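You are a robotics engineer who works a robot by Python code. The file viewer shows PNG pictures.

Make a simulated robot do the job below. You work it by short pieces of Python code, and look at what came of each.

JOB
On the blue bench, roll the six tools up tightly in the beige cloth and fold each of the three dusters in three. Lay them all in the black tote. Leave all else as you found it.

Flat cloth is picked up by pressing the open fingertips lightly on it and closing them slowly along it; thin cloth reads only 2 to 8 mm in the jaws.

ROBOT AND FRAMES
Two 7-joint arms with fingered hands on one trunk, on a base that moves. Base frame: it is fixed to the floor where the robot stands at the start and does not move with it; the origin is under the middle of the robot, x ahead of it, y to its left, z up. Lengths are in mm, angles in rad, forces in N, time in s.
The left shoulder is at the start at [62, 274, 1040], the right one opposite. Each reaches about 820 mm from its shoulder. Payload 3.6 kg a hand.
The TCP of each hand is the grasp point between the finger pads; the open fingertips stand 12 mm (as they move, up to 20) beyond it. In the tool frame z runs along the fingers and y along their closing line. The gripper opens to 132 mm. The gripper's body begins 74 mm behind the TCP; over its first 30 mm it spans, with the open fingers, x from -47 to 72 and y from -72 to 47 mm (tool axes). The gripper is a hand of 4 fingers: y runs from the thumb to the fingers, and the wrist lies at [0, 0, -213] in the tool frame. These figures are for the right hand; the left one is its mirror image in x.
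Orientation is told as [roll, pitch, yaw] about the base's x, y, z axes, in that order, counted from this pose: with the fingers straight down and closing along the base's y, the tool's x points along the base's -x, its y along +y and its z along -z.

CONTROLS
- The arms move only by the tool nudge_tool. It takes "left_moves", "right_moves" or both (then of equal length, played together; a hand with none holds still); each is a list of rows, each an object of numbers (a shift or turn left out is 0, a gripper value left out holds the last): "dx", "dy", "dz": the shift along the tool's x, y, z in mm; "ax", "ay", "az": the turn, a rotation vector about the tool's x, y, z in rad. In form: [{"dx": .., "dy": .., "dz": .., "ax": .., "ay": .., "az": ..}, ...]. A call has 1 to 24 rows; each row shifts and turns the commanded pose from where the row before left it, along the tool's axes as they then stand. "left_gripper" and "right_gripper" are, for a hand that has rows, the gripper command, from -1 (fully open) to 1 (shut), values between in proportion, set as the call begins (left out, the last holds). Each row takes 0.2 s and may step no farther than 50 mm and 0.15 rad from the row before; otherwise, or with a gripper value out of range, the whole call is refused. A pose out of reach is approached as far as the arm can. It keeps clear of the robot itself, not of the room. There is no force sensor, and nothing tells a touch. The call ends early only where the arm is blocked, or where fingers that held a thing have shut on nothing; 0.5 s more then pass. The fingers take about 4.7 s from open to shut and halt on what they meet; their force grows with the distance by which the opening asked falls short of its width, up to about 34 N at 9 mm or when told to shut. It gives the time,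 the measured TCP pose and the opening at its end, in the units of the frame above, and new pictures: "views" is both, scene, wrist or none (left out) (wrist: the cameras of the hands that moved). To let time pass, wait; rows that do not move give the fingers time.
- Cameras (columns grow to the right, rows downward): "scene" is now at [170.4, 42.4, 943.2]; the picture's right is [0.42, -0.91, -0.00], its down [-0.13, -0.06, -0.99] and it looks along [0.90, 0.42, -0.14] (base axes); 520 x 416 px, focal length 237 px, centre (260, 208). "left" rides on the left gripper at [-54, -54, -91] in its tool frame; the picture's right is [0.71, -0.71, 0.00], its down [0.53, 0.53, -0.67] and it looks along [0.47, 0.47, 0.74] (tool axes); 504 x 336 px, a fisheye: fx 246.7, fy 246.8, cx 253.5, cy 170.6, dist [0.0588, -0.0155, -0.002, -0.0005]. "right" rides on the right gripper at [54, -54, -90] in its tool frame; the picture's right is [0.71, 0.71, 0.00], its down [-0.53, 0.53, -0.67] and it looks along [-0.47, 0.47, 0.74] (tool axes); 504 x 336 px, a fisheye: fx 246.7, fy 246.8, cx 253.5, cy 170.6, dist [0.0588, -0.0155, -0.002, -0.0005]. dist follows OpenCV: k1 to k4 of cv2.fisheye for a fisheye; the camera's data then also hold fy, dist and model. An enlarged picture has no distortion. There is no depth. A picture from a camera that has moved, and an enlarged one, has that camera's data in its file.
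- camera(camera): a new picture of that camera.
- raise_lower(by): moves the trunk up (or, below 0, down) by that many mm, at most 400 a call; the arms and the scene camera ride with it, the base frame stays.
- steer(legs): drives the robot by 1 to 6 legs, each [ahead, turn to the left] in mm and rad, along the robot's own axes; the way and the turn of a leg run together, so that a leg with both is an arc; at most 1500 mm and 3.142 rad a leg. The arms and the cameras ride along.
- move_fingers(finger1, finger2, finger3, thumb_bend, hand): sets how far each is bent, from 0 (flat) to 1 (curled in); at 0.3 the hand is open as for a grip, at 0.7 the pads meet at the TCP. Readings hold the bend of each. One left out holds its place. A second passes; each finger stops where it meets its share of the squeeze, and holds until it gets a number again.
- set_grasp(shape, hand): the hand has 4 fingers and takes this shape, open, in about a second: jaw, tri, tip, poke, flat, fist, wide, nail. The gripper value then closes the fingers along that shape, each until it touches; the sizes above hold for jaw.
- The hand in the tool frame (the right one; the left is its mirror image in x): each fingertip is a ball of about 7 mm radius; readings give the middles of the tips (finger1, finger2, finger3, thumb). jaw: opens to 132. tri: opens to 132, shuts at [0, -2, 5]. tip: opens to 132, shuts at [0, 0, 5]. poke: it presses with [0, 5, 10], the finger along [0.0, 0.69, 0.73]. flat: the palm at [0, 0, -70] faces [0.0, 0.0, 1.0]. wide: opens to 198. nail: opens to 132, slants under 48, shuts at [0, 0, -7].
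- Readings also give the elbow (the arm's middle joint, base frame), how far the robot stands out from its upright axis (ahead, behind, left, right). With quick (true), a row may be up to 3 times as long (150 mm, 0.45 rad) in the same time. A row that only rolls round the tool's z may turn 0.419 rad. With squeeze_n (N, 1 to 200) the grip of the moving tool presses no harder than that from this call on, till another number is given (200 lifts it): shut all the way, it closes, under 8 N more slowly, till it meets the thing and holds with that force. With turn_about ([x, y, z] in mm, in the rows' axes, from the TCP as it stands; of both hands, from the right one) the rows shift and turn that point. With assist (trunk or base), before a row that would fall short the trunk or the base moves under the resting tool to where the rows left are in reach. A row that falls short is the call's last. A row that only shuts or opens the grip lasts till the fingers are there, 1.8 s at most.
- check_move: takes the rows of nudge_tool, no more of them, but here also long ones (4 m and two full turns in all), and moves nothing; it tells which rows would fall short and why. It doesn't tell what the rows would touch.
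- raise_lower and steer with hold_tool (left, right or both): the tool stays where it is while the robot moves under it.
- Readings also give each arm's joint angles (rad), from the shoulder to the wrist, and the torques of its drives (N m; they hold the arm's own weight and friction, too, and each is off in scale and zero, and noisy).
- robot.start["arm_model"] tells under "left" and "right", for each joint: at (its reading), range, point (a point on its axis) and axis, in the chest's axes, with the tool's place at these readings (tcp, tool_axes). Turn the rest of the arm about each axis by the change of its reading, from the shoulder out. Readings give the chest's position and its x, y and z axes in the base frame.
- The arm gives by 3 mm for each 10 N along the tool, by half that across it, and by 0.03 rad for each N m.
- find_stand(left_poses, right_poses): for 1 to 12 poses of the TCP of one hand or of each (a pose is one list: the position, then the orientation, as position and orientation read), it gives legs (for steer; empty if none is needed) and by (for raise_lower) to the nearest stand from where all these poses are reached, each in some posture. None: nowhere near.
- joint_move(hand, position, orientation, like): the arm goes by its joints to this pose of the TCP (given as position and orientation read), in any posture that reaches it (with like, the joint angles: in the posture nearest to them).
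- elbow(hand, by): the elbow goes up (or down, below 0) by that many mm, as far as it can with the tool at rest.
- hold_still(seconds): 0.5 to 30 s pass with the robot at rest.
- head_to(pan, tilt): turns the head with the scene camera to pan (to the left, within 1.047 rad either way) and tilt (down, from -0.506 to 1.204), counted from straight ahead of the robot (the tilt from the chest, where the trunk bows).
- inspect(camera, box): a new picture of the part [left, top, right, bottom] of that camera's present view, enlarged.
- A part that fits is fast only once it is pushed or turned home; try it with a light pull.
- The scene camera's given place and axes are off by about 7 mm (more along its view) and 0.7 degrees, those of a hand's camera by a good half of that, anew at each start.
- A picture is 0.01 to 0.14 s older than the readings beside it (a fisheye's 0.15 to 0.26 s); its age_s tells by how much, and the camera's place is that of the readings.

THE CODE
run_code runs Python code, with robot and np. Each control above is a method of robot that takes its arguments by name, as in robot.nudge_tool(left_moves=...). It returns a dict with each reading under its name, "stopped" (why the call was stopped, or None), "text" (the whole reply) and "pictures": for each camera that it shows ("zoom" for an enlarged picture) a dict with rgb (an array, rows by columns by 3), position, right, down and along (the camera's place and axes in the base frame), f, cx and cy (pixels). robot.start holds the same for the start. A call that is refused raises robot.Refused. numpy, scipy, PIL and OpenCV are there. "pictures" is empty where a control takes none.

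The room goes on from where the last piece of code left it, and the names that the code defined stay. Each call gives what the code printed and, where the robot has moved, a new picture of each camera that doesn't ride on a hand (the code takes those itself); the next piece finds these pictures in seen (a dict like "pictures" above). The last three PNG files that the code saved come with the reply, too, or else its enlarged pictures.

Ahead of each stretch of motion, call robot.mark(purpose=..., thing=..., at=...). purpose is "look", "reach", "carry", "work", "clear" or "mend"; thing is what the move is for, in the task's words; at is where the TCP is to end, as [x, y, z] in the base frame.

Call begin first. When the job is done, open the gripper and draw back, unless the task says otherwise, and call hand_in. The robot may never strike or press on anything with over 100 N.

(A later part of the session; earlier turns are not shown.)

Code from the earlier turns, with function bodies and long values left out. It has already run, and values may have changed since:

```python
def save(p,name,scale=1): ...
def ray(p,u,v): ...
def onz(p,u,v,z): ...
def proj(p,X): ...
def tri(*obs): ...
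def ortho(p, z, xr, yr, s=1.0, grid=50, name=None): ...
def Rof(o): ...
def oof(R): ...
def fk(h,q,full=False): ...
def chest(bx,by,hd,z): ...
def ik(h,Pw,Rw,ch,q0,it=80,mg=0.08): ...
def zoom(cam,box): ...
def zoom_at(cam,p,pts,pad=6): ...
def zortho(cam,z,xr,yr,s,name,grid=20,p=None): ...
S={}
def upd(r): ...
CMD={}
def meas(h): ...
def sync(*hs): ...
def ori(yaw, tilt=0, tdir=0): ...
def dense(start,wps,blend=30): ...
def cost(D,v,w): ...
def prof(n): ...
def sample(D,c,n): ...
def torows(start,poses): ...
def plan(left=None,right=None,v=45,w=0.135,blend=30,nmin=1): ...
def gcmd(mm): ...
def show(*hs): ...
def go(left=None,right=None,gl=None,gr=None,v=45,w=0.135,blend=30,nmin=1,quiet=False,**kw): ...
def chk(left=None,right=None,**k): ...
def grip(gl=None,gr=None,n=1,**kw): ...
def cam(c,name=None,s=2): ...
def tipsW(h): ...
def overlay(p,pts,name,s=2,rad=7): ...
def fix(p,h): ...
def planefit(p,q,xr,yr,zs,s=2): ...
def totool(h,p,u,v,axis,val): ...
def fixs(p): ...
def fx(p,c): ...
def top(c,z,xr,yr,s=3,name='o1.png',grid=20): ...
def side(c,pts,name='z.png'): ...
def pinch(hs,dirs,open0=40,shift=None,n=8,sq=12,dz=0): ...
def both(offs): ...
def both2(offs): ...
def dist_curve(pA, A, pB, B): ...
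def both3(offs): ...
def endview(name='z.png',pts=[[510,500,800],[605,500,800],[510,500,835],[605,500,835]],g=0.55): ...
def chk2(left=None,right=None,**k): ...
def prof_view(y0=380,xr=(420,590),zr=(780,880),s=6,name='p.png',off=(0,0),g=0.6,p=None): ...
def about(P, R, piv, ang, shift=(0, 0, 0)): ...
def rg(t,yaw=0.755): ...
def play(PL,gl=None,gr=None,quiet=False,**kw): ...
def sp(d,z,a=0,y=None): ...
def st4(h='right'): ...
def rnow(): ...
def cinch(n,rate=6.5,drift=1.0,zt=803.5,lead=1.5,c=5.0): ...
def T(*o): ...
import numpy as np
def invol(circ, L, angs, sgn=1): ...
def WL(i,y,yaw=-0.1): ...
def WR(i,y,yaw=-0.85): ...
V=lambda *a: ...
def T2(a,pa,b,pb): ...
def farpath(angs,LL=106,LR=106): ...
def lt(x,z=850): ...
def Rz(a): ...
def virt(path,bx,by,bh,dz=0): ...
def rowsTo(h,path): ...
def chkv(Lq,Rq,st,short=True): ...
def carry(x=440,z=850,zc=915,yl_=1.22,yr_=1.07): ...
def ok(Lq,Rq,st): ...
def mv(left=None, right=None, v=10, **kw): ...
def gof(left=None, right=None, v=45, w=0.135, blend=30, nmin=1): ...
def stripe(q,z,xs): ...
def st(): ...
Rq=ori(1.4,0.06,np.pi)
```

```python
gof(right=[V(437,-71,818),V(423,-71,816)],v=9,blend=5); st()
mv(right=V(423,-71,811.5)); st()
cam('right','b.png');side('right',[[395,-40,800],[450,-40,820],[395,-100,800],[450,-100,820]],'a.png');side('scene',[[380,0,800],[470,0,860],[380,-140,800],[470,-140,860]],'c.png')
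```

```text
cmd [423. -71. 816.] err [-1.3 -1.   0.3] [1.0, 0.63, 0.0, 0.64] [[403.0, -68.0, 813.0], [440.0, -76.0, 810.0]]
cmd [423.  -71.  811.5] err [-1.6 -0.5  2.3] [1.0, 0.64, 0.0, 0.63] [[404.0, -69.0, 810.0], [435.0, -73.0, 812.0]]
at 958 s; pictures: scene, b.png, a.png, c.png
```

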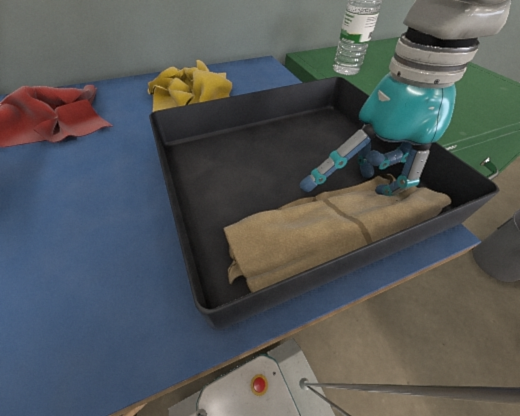

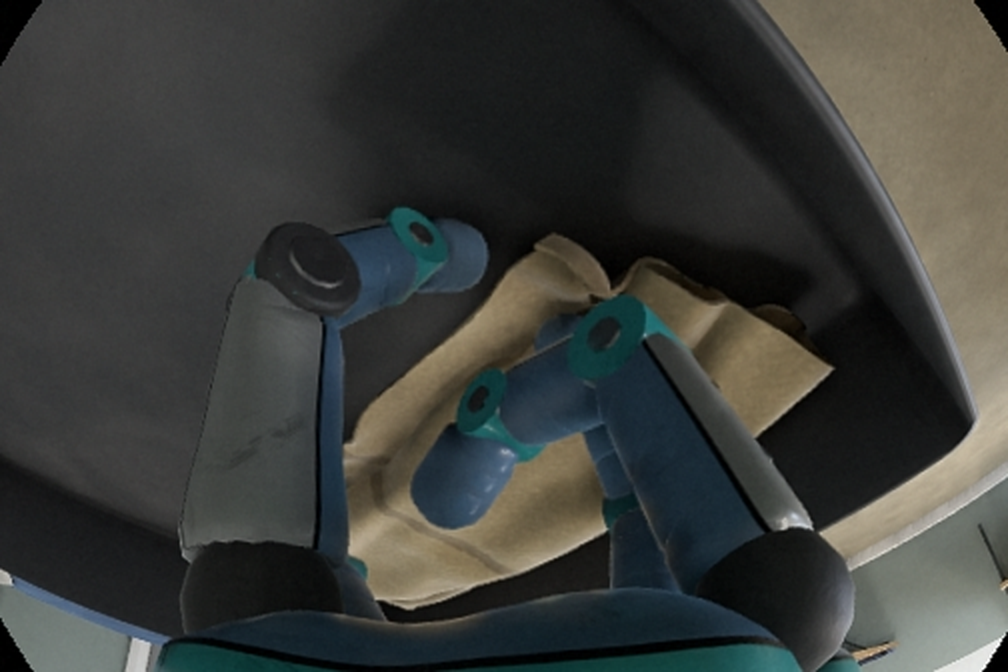

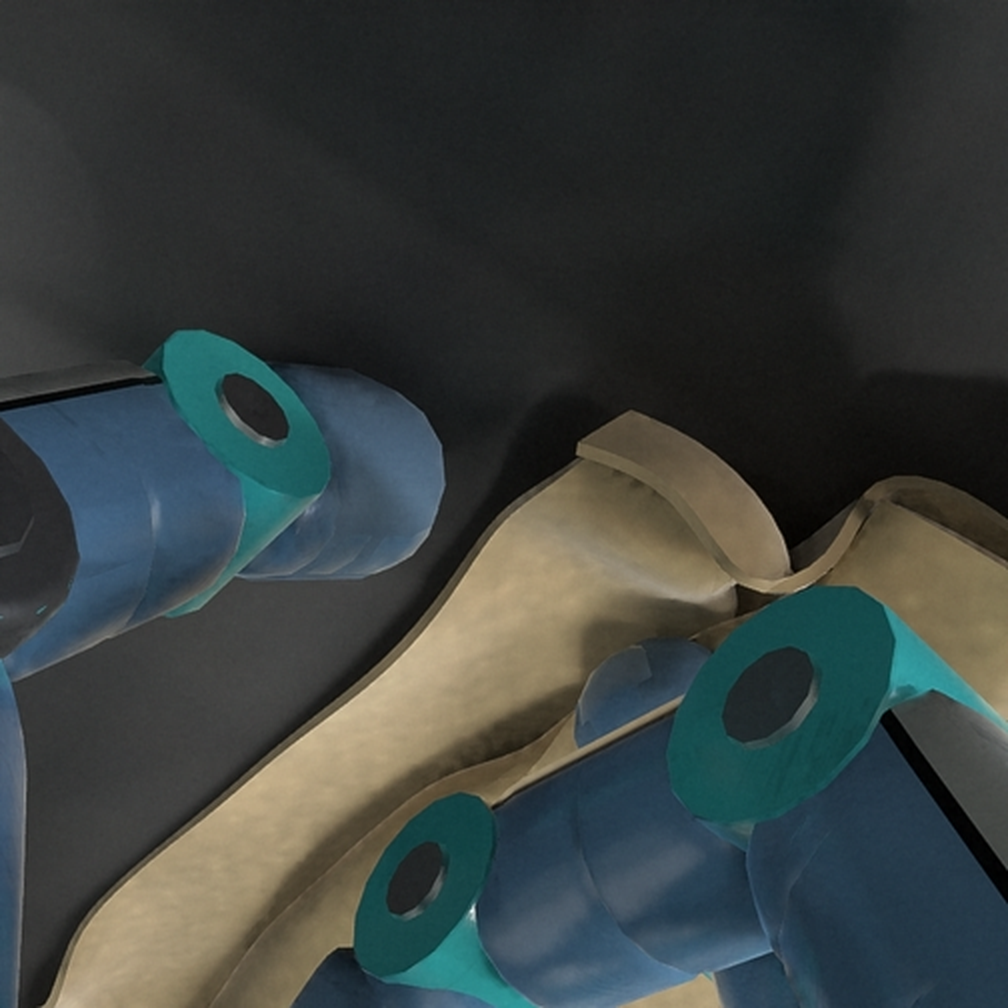

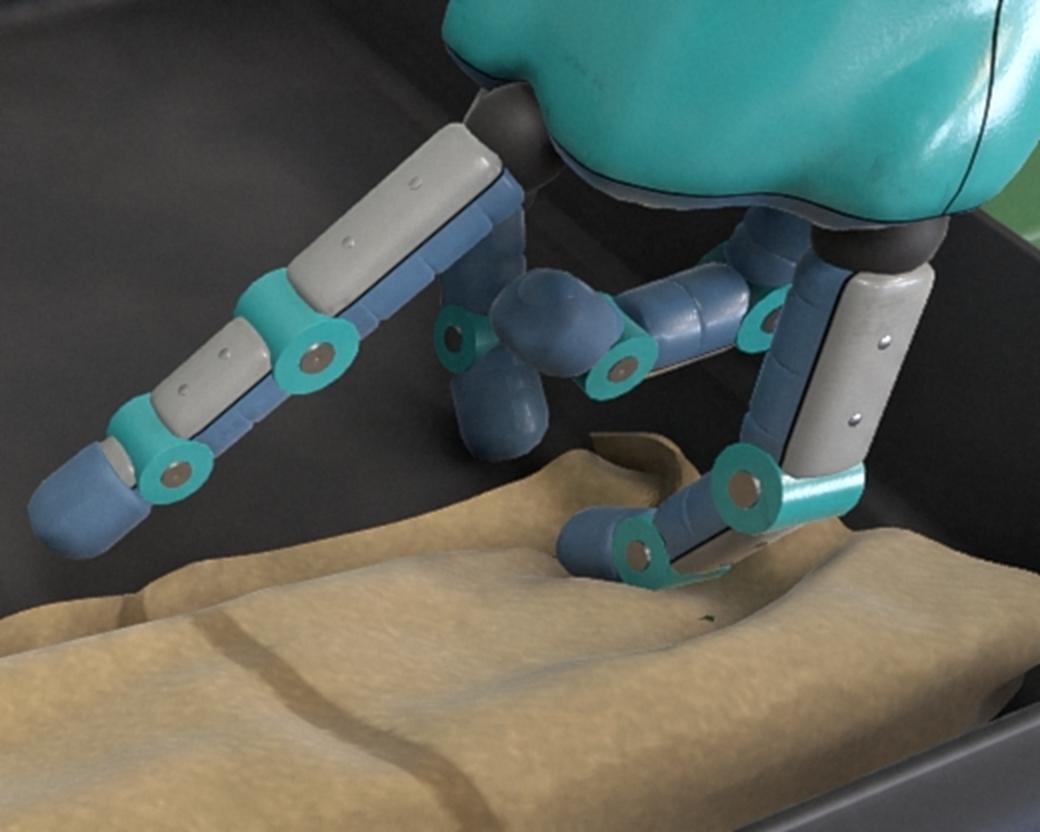

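```python
upd(robot.hold_still(seconds=0.5))
print(np.array(S['right_fingertips']).round(1)); show('right'); print(tipsW('right').round(1)); print(S['right_joint torques'])
za=side('right',[[395,-40,800],[450,-40,820],[395,-100,800],[450,-100,820]],'a.png'); zb=side('scene',[[400,-40,800],[450,-40,830],[400,-110,800],[450,-110,830]],'c.png')
```

```text
[[-16.8  -0.6 -38.3]
 [  0.1  16.8   3.7]
 [-99.1  -0.2 -11.5]
 [ -0.3 -13.3   1.6]]
right [421.3 -71.5 813.7] err [-1.7 -0.5  2.2] ori [0.062, 0.01, 1.401] w 30.4 q [ 0.88  1.18 -1.37  2.25  1.14 -1.3  -1.67]
[[427.1 -55.1 851.7]
 [404.5 -68.8 811. ]
 [439.   26.1 824.2]
 [434.3 -73.5 811.3]]
[5.37, 6.5, 3.39, 1.08, -0.15, 0.23, -0.15]
at 959 s; pictures: scene, a.png, c.png
```

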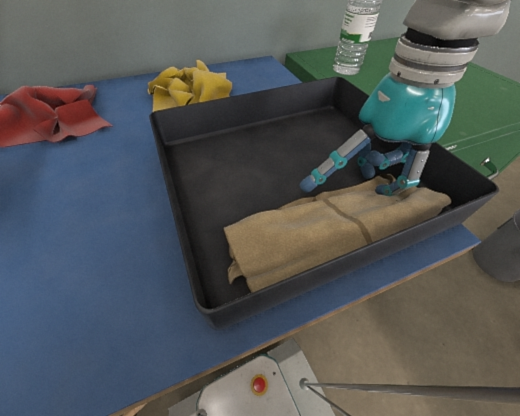

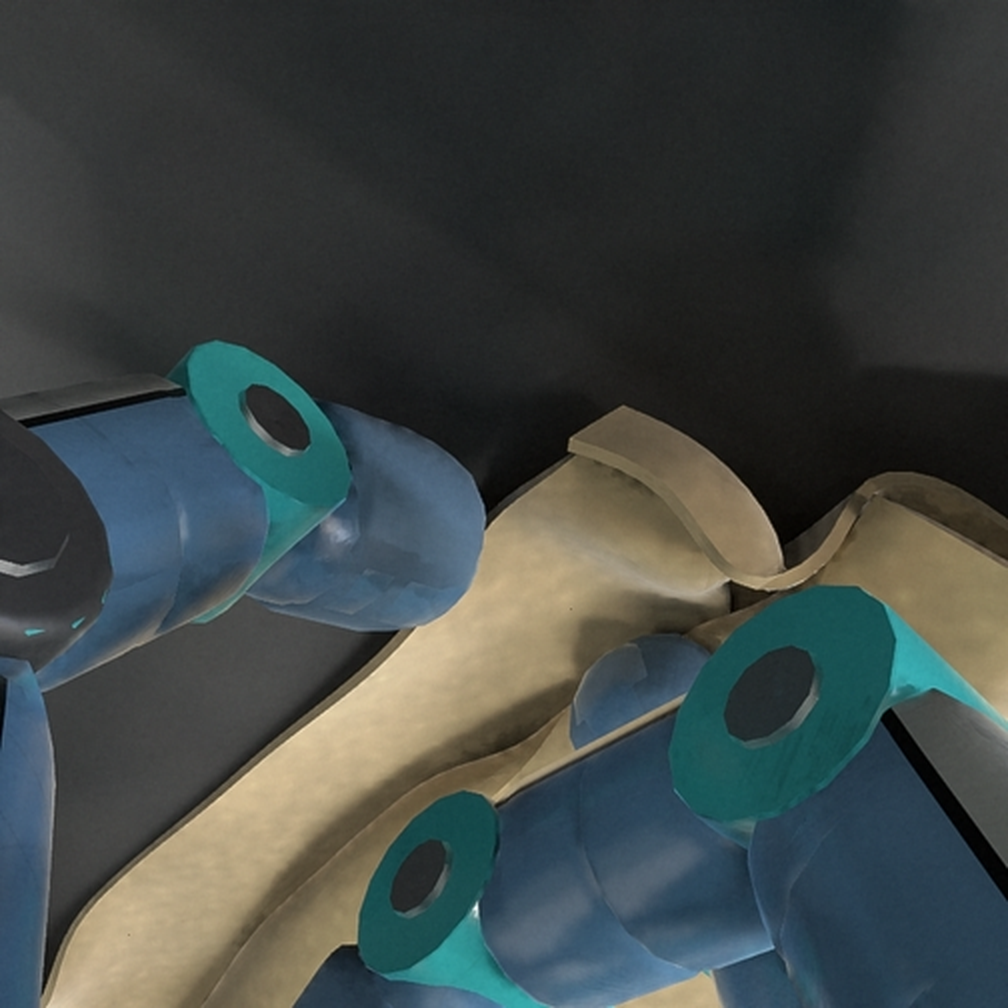

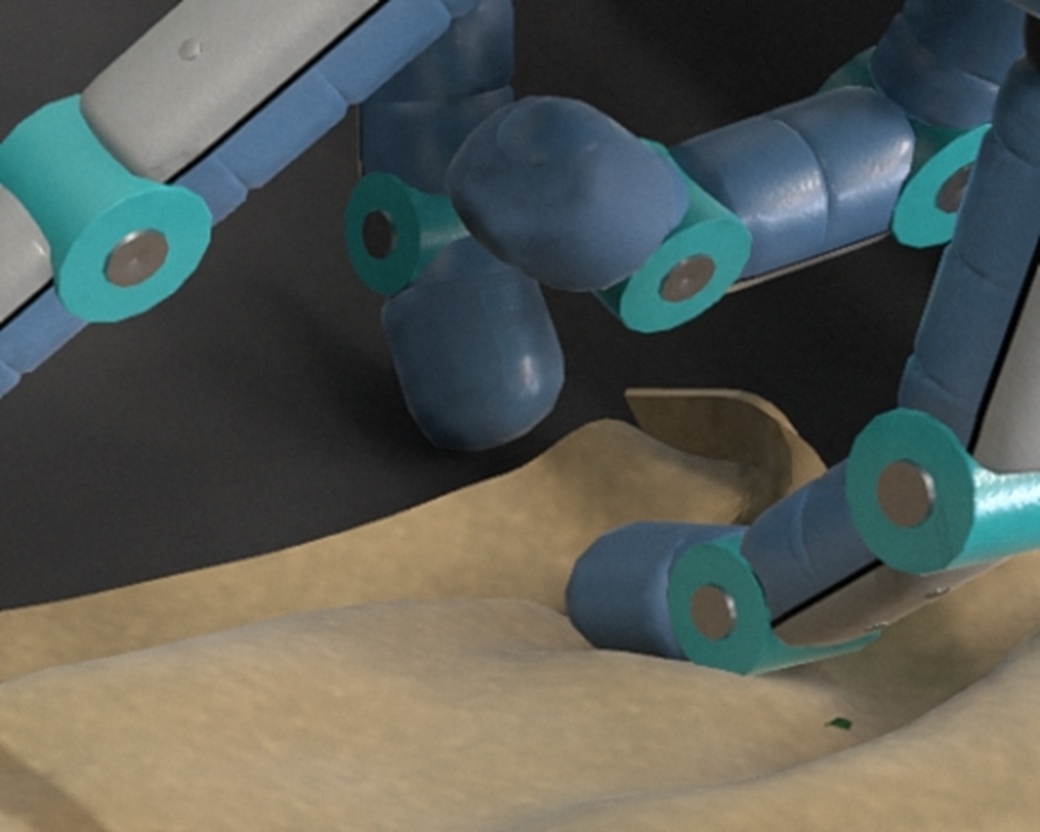

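```python
mv(right=V(423,-73,814.3)); st()
upd(robot.move_fingers(finger2=0.73,thumb_bend=0.73,hand='right')); st()
print(np.array(S['right_fingertips']).round(1))
za=side('right',[[395,-40,800],[450,-40,820],[395,-100,800],[450,-100,820]],'a.png'); zb=side('scene',[[400,-40,800],[450,-40,830],[400,-110,800],[450,-110,830]],'c.png')
```

```text
cmd [423.  -73.  814.3] err [-2.2 -0.5  0.5] [1.0, 0.64, 0.0, 0.64] [[404.0, -70.0, 811.0], [435.0, -76.0, 811.0]]
cmd [423.  -73.  814.3] err [-2.1 -0.8  0.3] [1.0, 0.7, 0.0, 0.73] [[415.0, -72.0, 811.0], [424.0, -74.0, 811.0]]
[[-16.8  -0.6 -38.3]
 [ -0.8   5.5   3.7]
 [-99.1  -0.2 -11.5]
 [ -0.2  -3.5   3.1]]
at 960 s; pictures: scene, a.png, c.png
```

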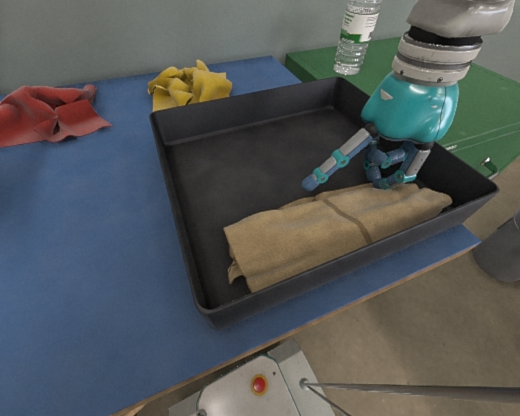

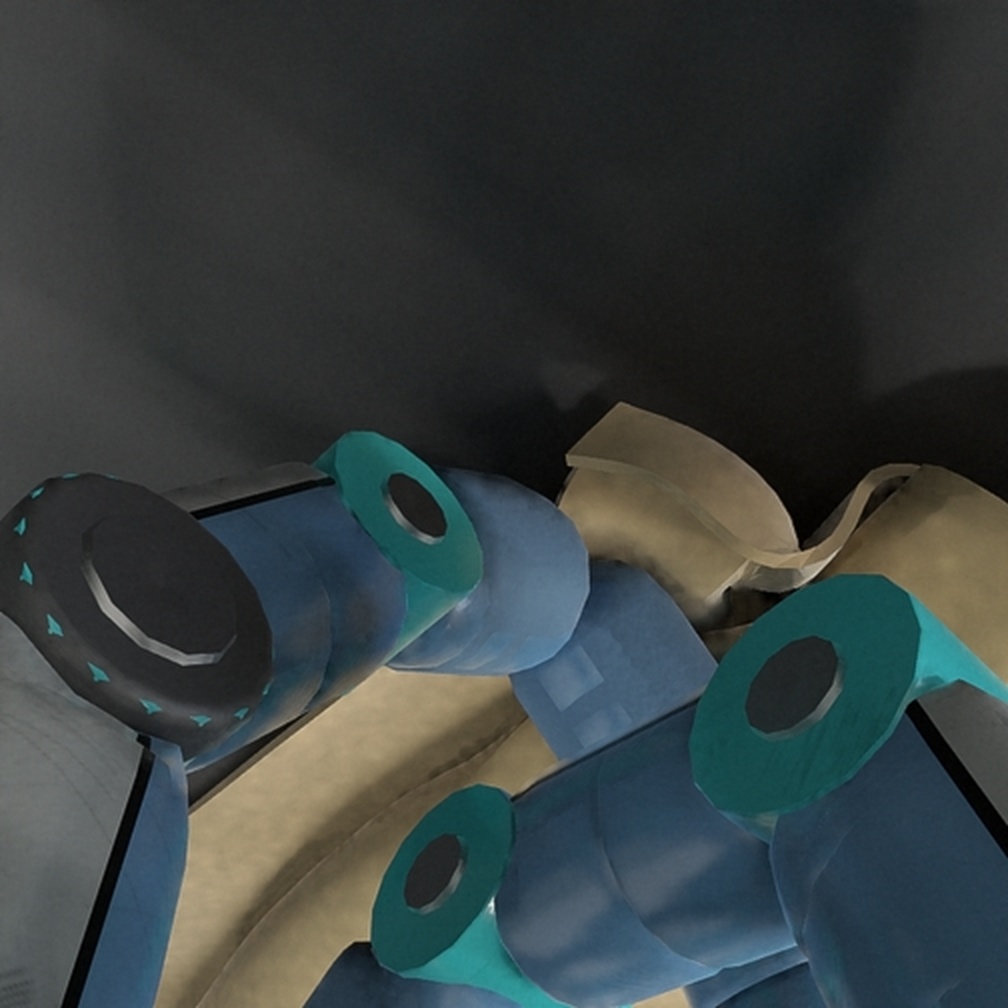

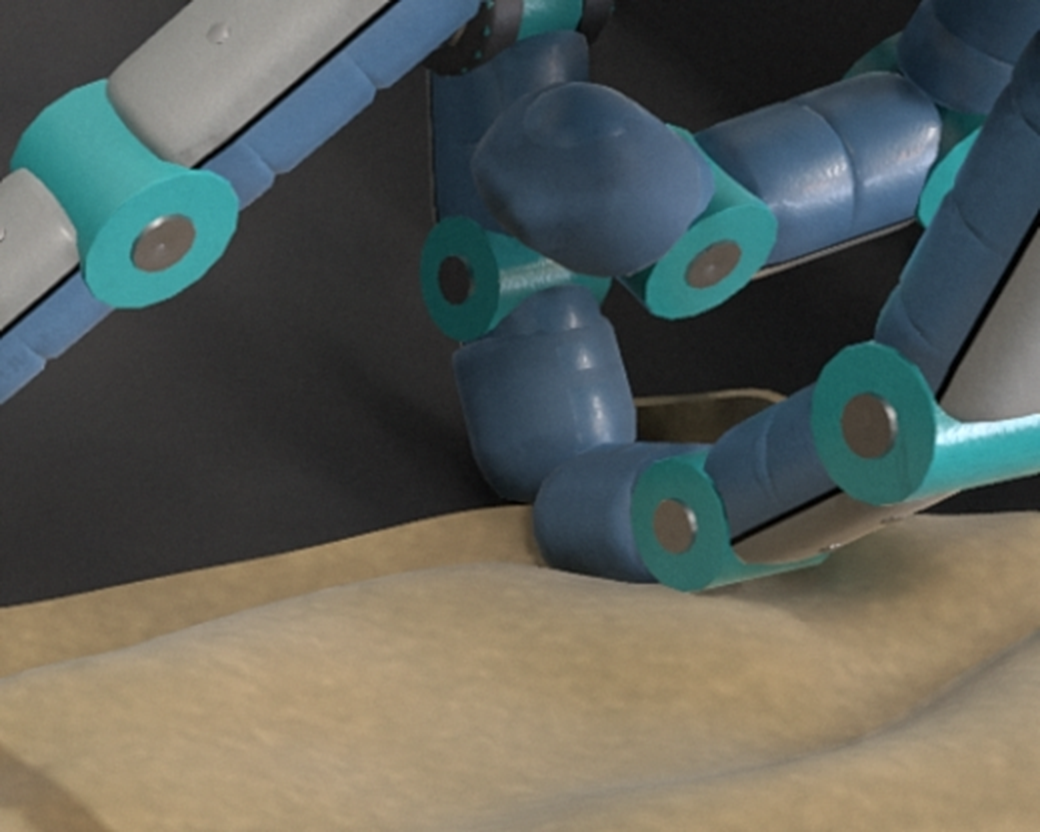

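```python
Rq=ori(1.5,0.015,0)
robot.mark(purpose='mend',thing='tail of the beige cloth',at=[412,-76,815])
mv(right=V(430,-75,820))
upd(robot.move_fingers(finger2=0.6,thumb_bend=0.6,hand='right'))
gof(right=[(V(430,-76,818),Rq),V(414,-76,817.5)],v=6,blend=2); st()
mv(right=V(413,-76,814)); st(); print(np.array(S['right_fingertips']).round(1))
cam('right','b.png');za=side('right',[[385,-40,800],[450,-40,820],[385,-100,800],[450,-100,820]],'a.png'); zb=side('scene',[[380,-40,800],[450,-40,830],[380,-110,800],[450,-110,830]],'c.png')
```

```text
cmd [414.  -76.  817.5] err [-1.8 -0.5  0.4] [1.0, 0.6, 0.0, 0.61] [[389.0, -75.0, 813.0], [435.0, -78.0, 812.0]]
cmd [413. -76. 814.] err [-1.6 -0.6  1.6] [1.0, 0.61, 0.0, 0.61] [[389.0, -75.0, 810.0], [434.0, -78.0, 810.0]]
[[-16.8  -0.6 -38.3]
 [  0.2  22.6   5.5]
 [-99.1  -0.2 -11.5]
 [ -0.2 -22.9   5.9]]
at 964 s; pictures: scene, b.png, a.png, c.png
```

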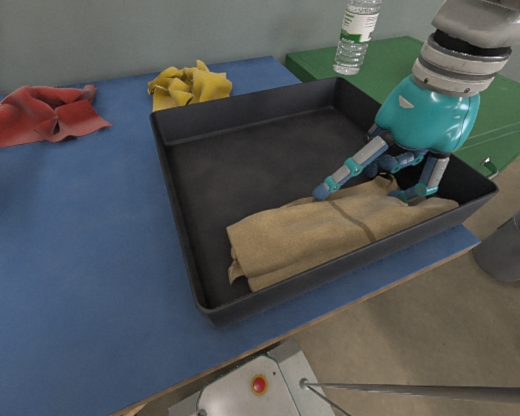

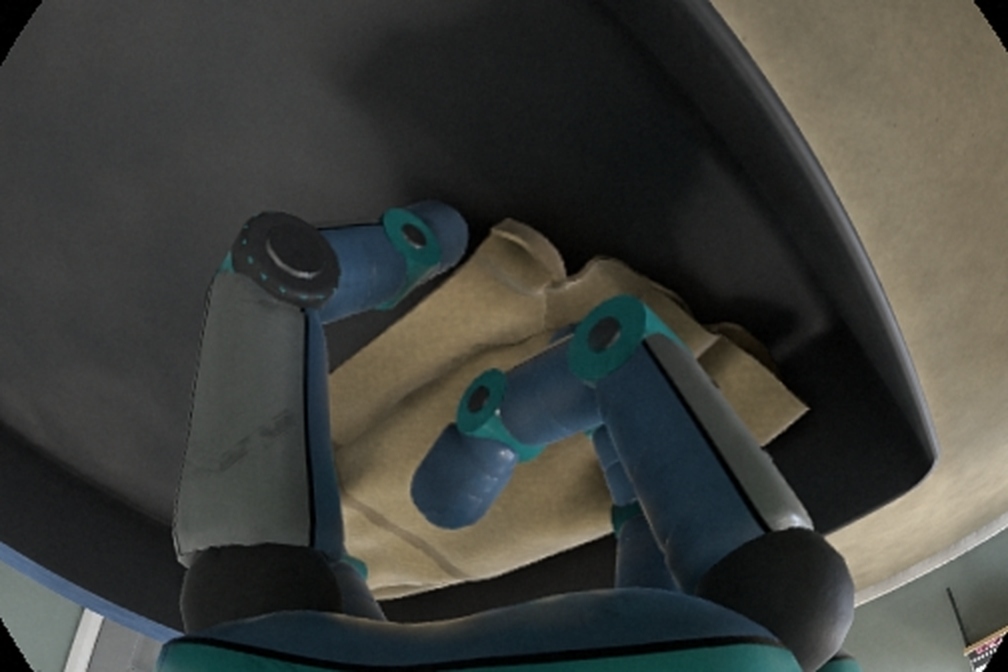

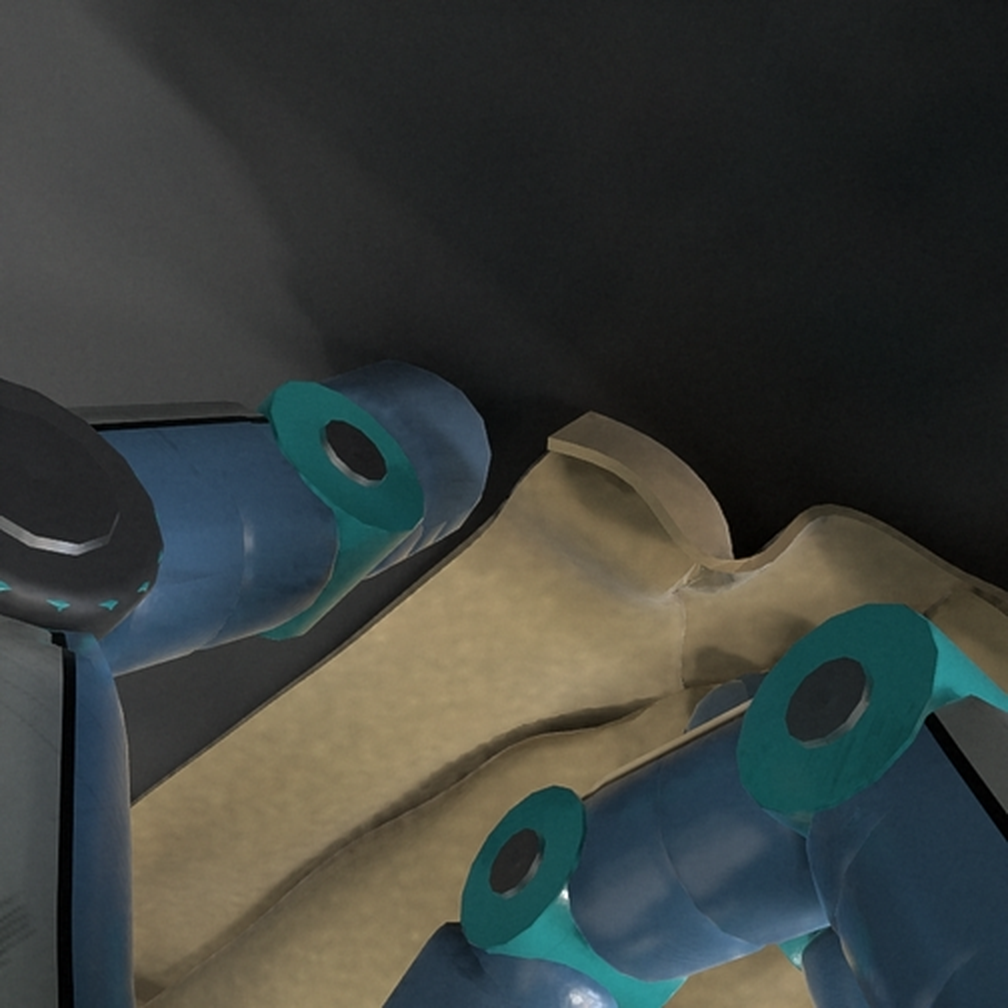

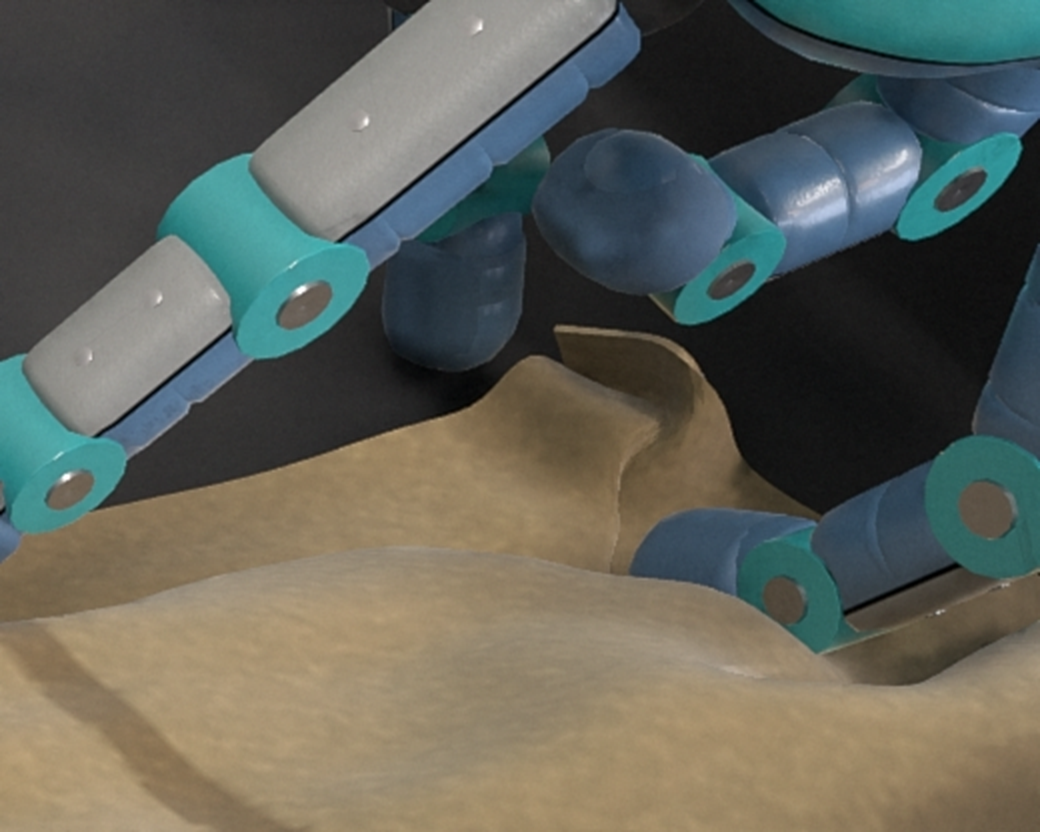

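```python
upd(robot.move_fingers(finger2=0.74,thumb_bend=0.74,hand='right')); st()
print(np.array(S['right_fingertips']).round(1))
za=side('right',[[385,-40,800],[450,-40,820],[385,-100,800],[450,-100,820]],'a.png'); zb=side('scene',[[380,-40,800],[450,-40,830],[380,-110,800],[450,-110,830]],'c.png')
```

```text
cmd [413. -76. 814.] err [-2.4 -0.8  0.9] [1.0, 0.68, 0.0, 0.74] [[400.0, -76.0, 809.0], [415.0, -77.0, 812.0]]
[[-16.8  -0.6 -38.3]
 [ -0.1  10.9   5.8]
 [-99.1  -0.2 -11.5]
 [ -0.1  -4.    3.1]]
at 965 s; pictures: scene, a.png, c.png
```

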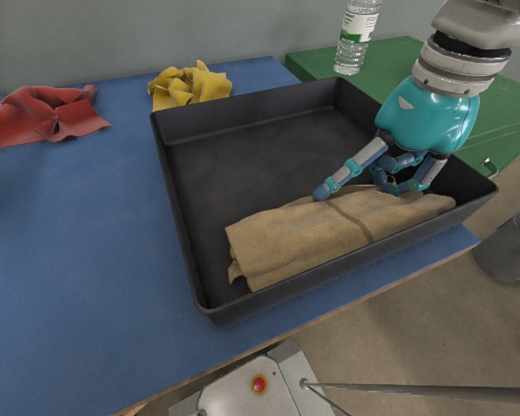

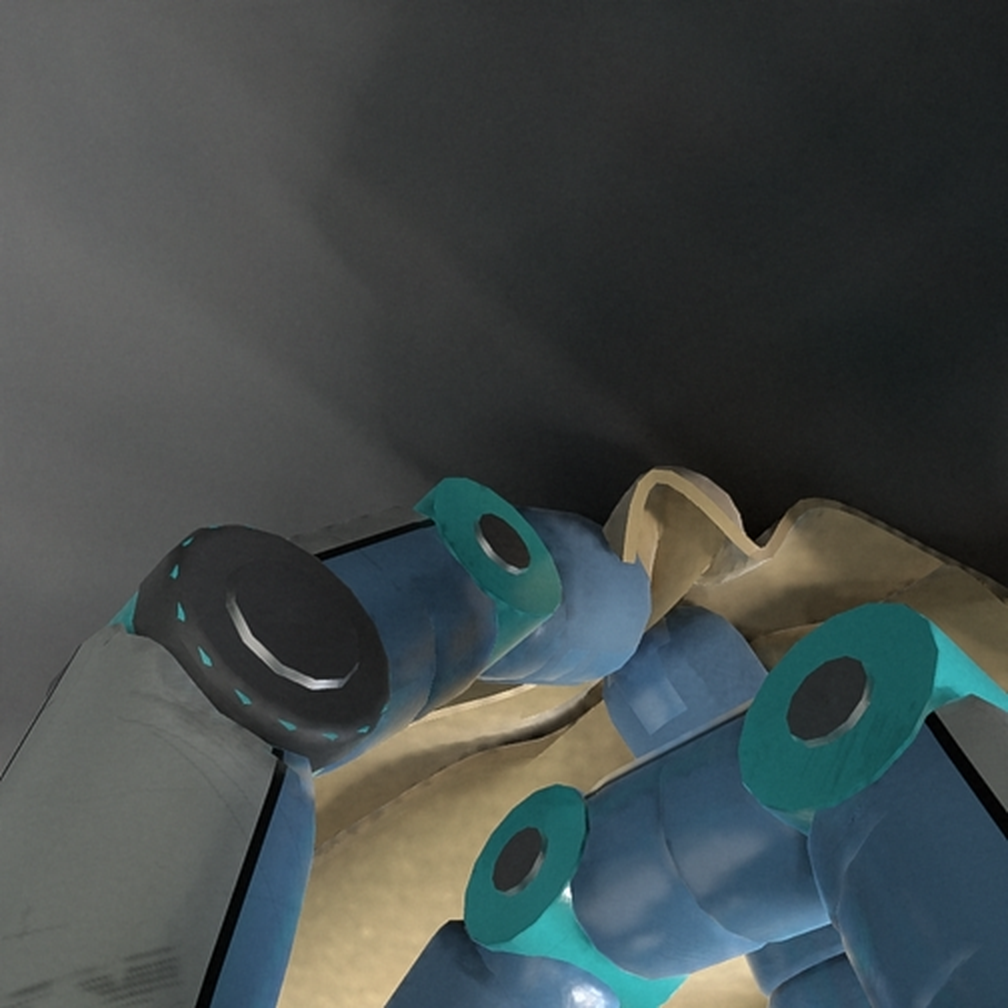

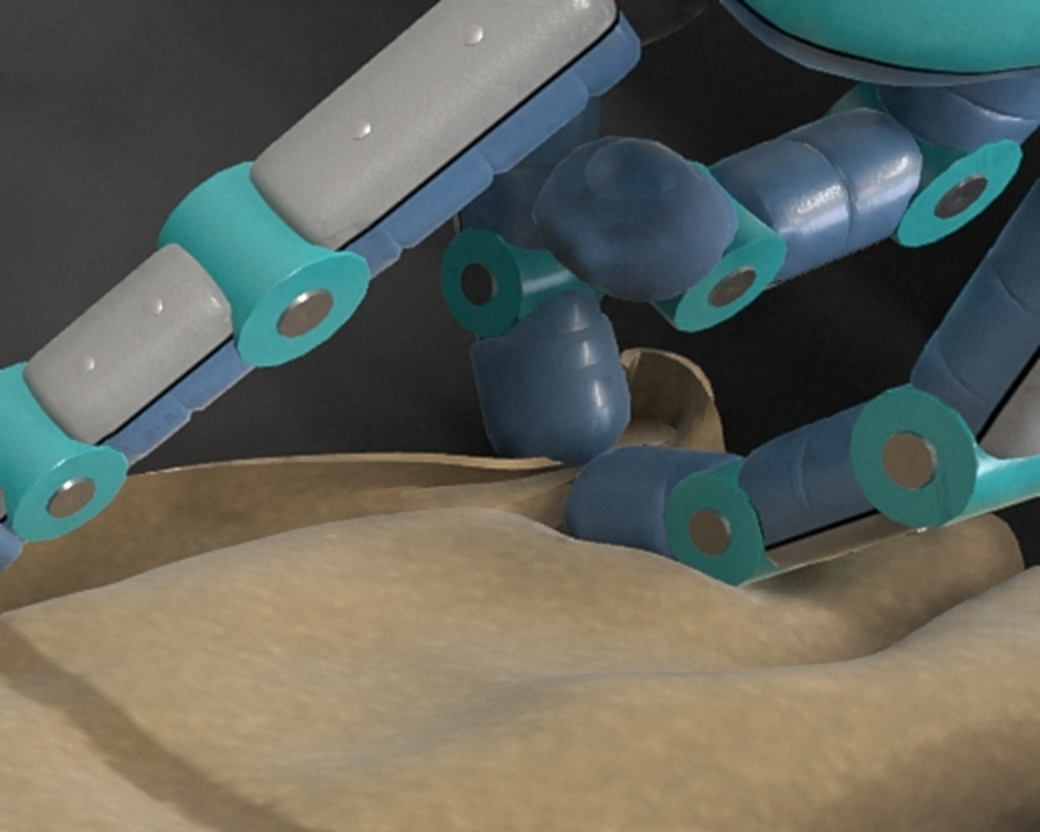

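```python
mv(right=V(413,-76,815.8))
upd(robot.move_fingers(finger2=0.78,hand='right')); st()
print(np.array(S['right_fingertips']).round(1))
robot.mark(purpose='work',thing='tail of the beige cloth',at=[422,-74,835])
gof(right=[V(416,-75,826),V(422,-74,835)],v=5,blend=2); st()
cam('right','b.png');za=side('right',[[385,-40,800],[450,-40,840],[385,-100,800],[450,-100,840]],'a.png');side('scene',[[340,160,800],[500,160,840],[340,-110,800],[500,-110,840]],'c.png')
```

```text
cmd [413.  -76.  815.8] err [-1.4 -0.5  0. ] [1.0, 0.73, 0.0, 0.72] [[407.0, -76.0, 815.0], [417.0, -78.0, 813.0]]
[[-16.8  -0.6 -38.3]
 [ -0.5   4.3   1. ]
 [-99.1  -0.2 -11.5]
 [  0.9  -5.5   2.8]]
cmd [422. -74. 835.] err [-1.7 -0.9 -0.2] [1.0, 0.73, 0.0, 0.72] [[416.0, -74.0, 834.0], [426.0, -76.0, 832.0]]
at 968 s; pictures: scene, b.png, a.png, c.png
```

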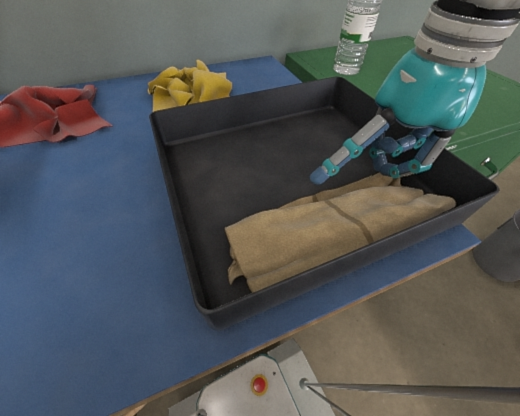

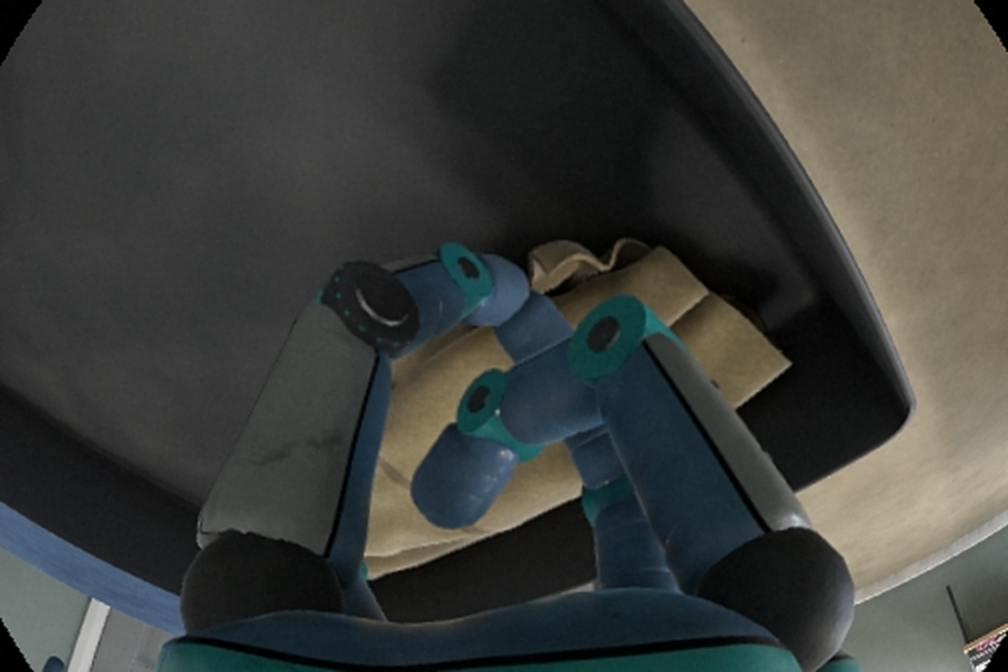

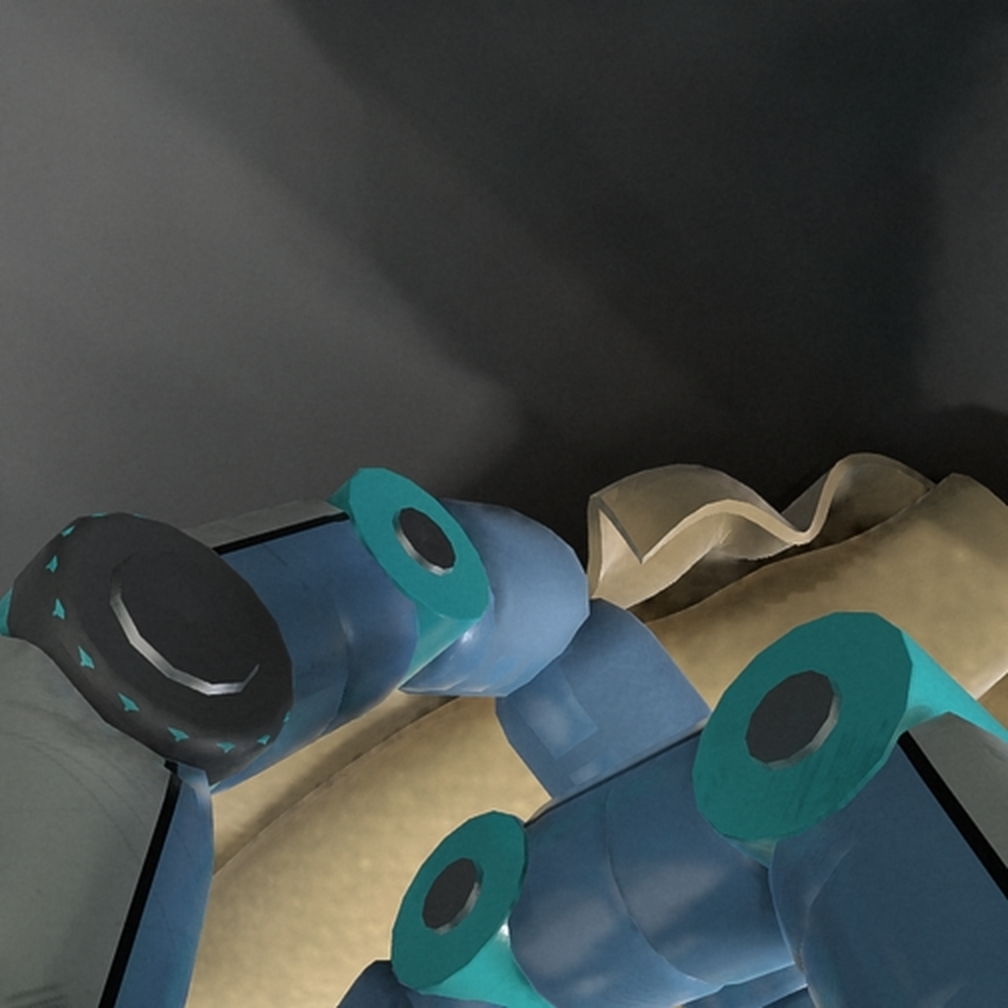

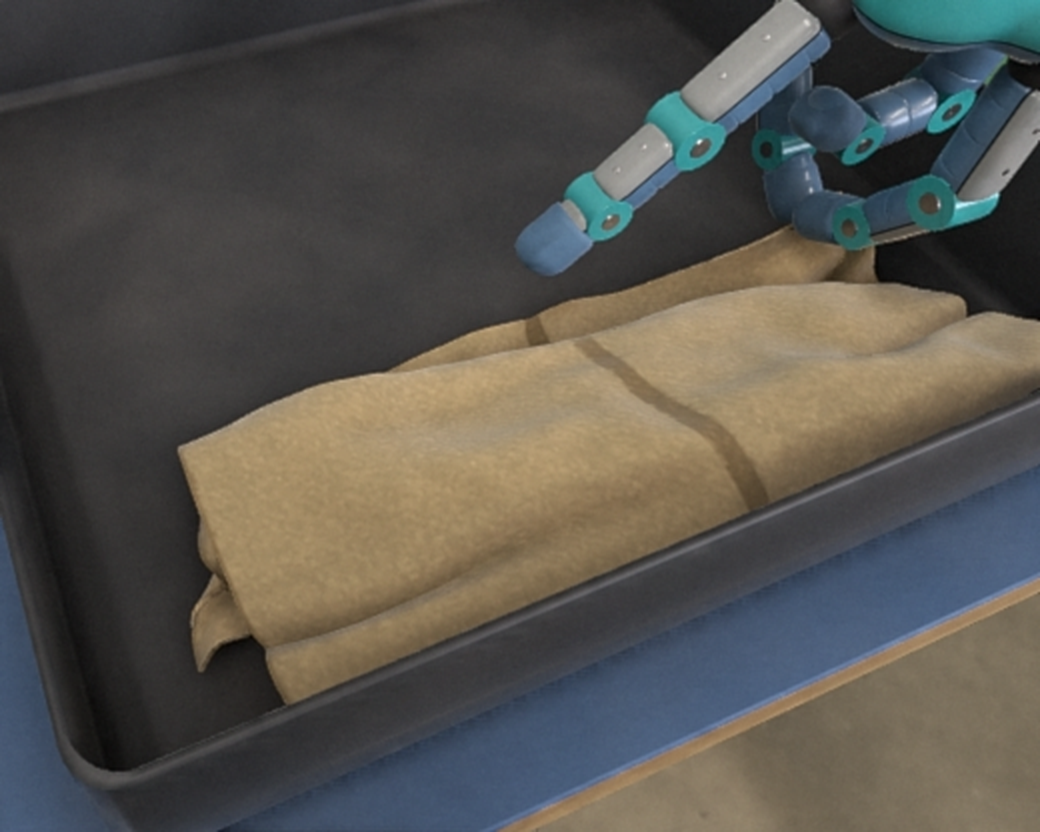

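```python
for yw in (1.7,1.57,1.45):
    print(yw,chk2(left=[V(520,250,950),(V(440,118,880),ori(yw)),V(430,118,819),V(412,118,817),V(560,118,880),V(520,118,930),V(420,118,840)]))
```

```text
1.7 every row is in reach
1.57 every row is in reach
1.45 every row is in reach
at 968 s; pictures: scene
```

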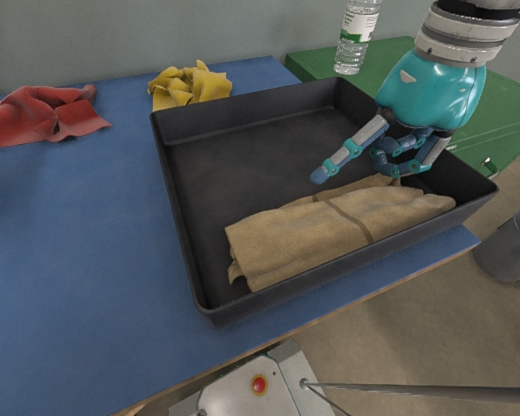

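```python
def stl():
    P,R=meas('left'); print('L cmd',CMD['left'][0].round(1),'err',(P-CMD['left'][0]).round(1),S['left_bend'],tipsW('left')[[1,3]].round(0).tolist())
RLq=ori(1.6,0.015,0)
robot.mark(purpose='reach',thing='tail of the beige cloth',at=[440,118,860])
upd(robot.move_fingers(finger3=0.3,hand='right'))
upd(robot.move_fingers(finger1=1.0,finger2=0.6,finger3=0.0,thumb_bend=0.6,hand='left'))
gof(left=[V(510,230,945),(V(448,118,905),RLq),V(446,118,862)],v=36,blend=30); stl(); st()
top('left',805,(340,500),(0,200),4,'a.png',10)
cam('left','b.png');cam('scene','c.png')
```

```text
L cmd [446. 118. 862.] err [-0.5 -1.   0.7] [1.0, 0.6, 0.0, 0.6] [[422.0, 116.0, 857.0], [468.0, 118.0, 859.0]]
cmd [422. -74. 835.] err [-1.5 -1.   0. ] [1.0, 0.73, 0.3, 0.72] [[416.0, -74.0, 834.0], [426.0, -76.0, 832.0]]
at 974 s; pictures: scene, a.png, b.png, c.png
```

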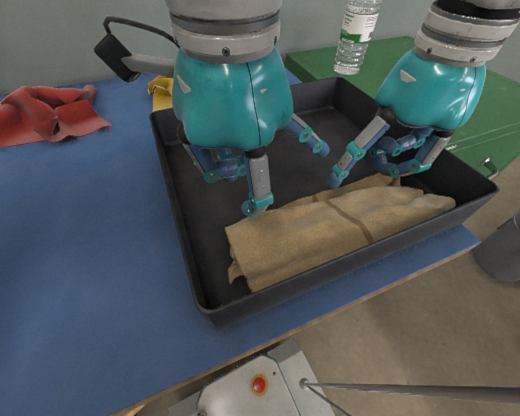

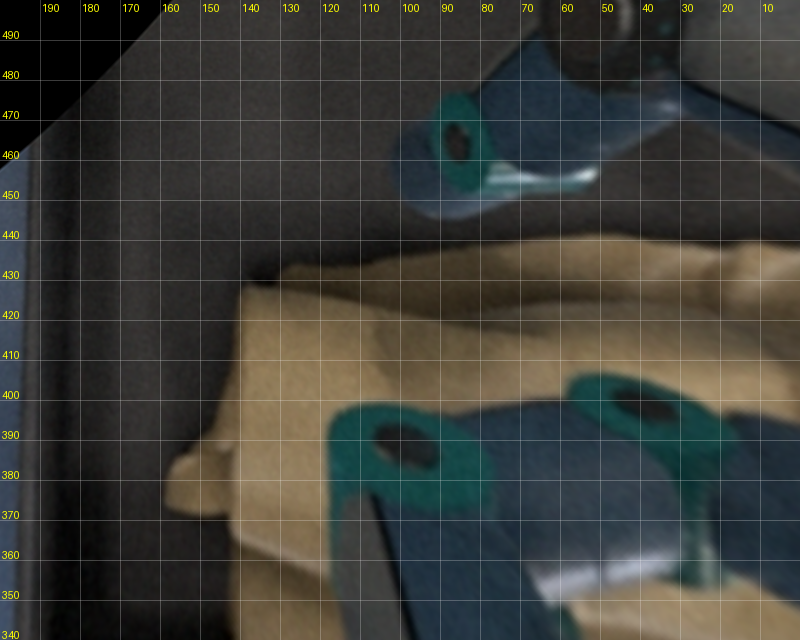

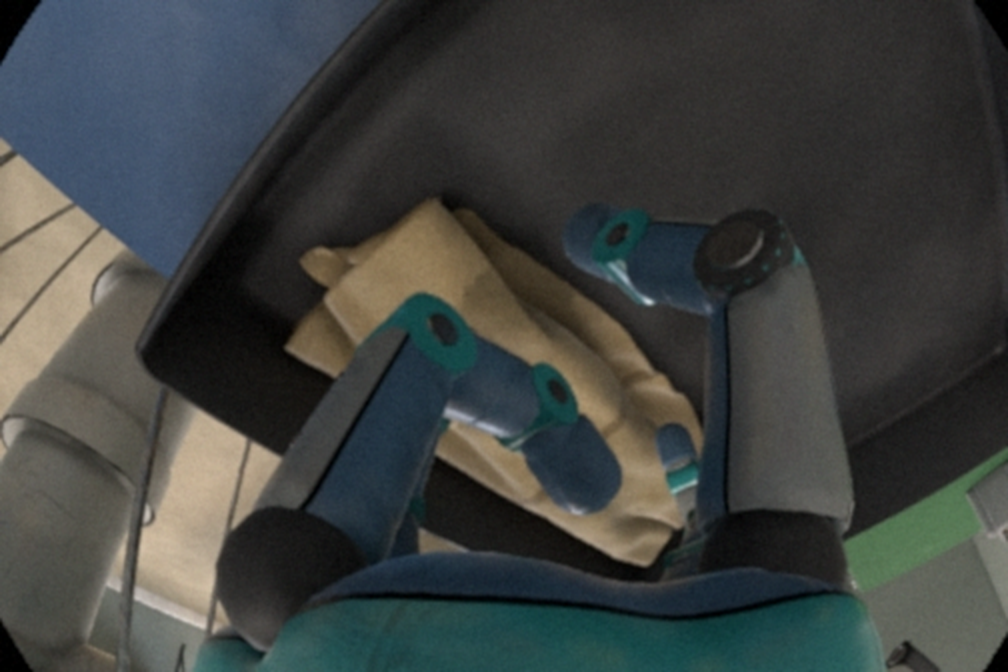

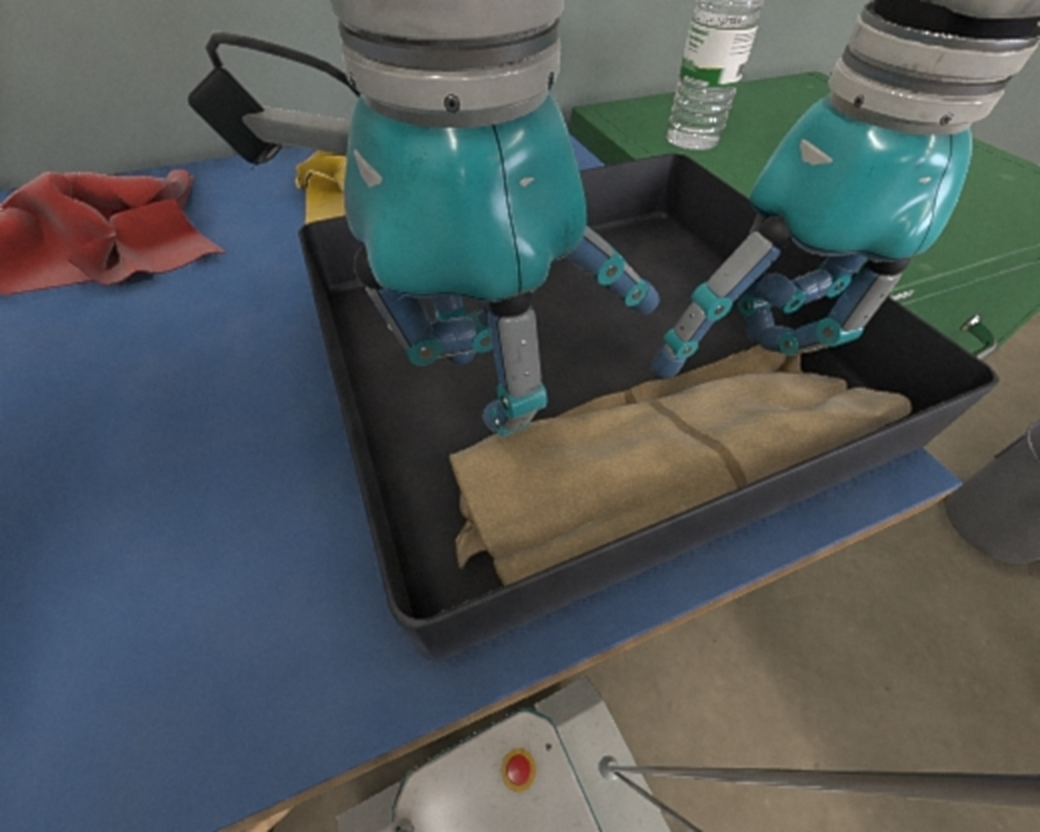

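```python
robot.mark(purpose='reach',thing='tail of the beige cloth',at=[420,119,819])
gof(left=[V(468,119,850),V(468,119,822),V(440,119,821)],v=12,blend=10); stl()
cam('left','b.png');za=side('left',[[395,90,800],[470,90,840],[395,150,800],[470,150,840]],'a.png'); zb=side('scene',[[380,80,800],[470,80,850],[380,170,800],[470,170,850]],'c.png')
```

```text
L cmd [440. 119. 821.] err [ 0.4 -1.5  0.8] [1.0, 0.6, 0.0, 0.6] [[417.0, 117.0, 816.0], [463.0, 118.0, 818.0]]
at 976 s; pictures: scene, b.png, a.png, c.png
```

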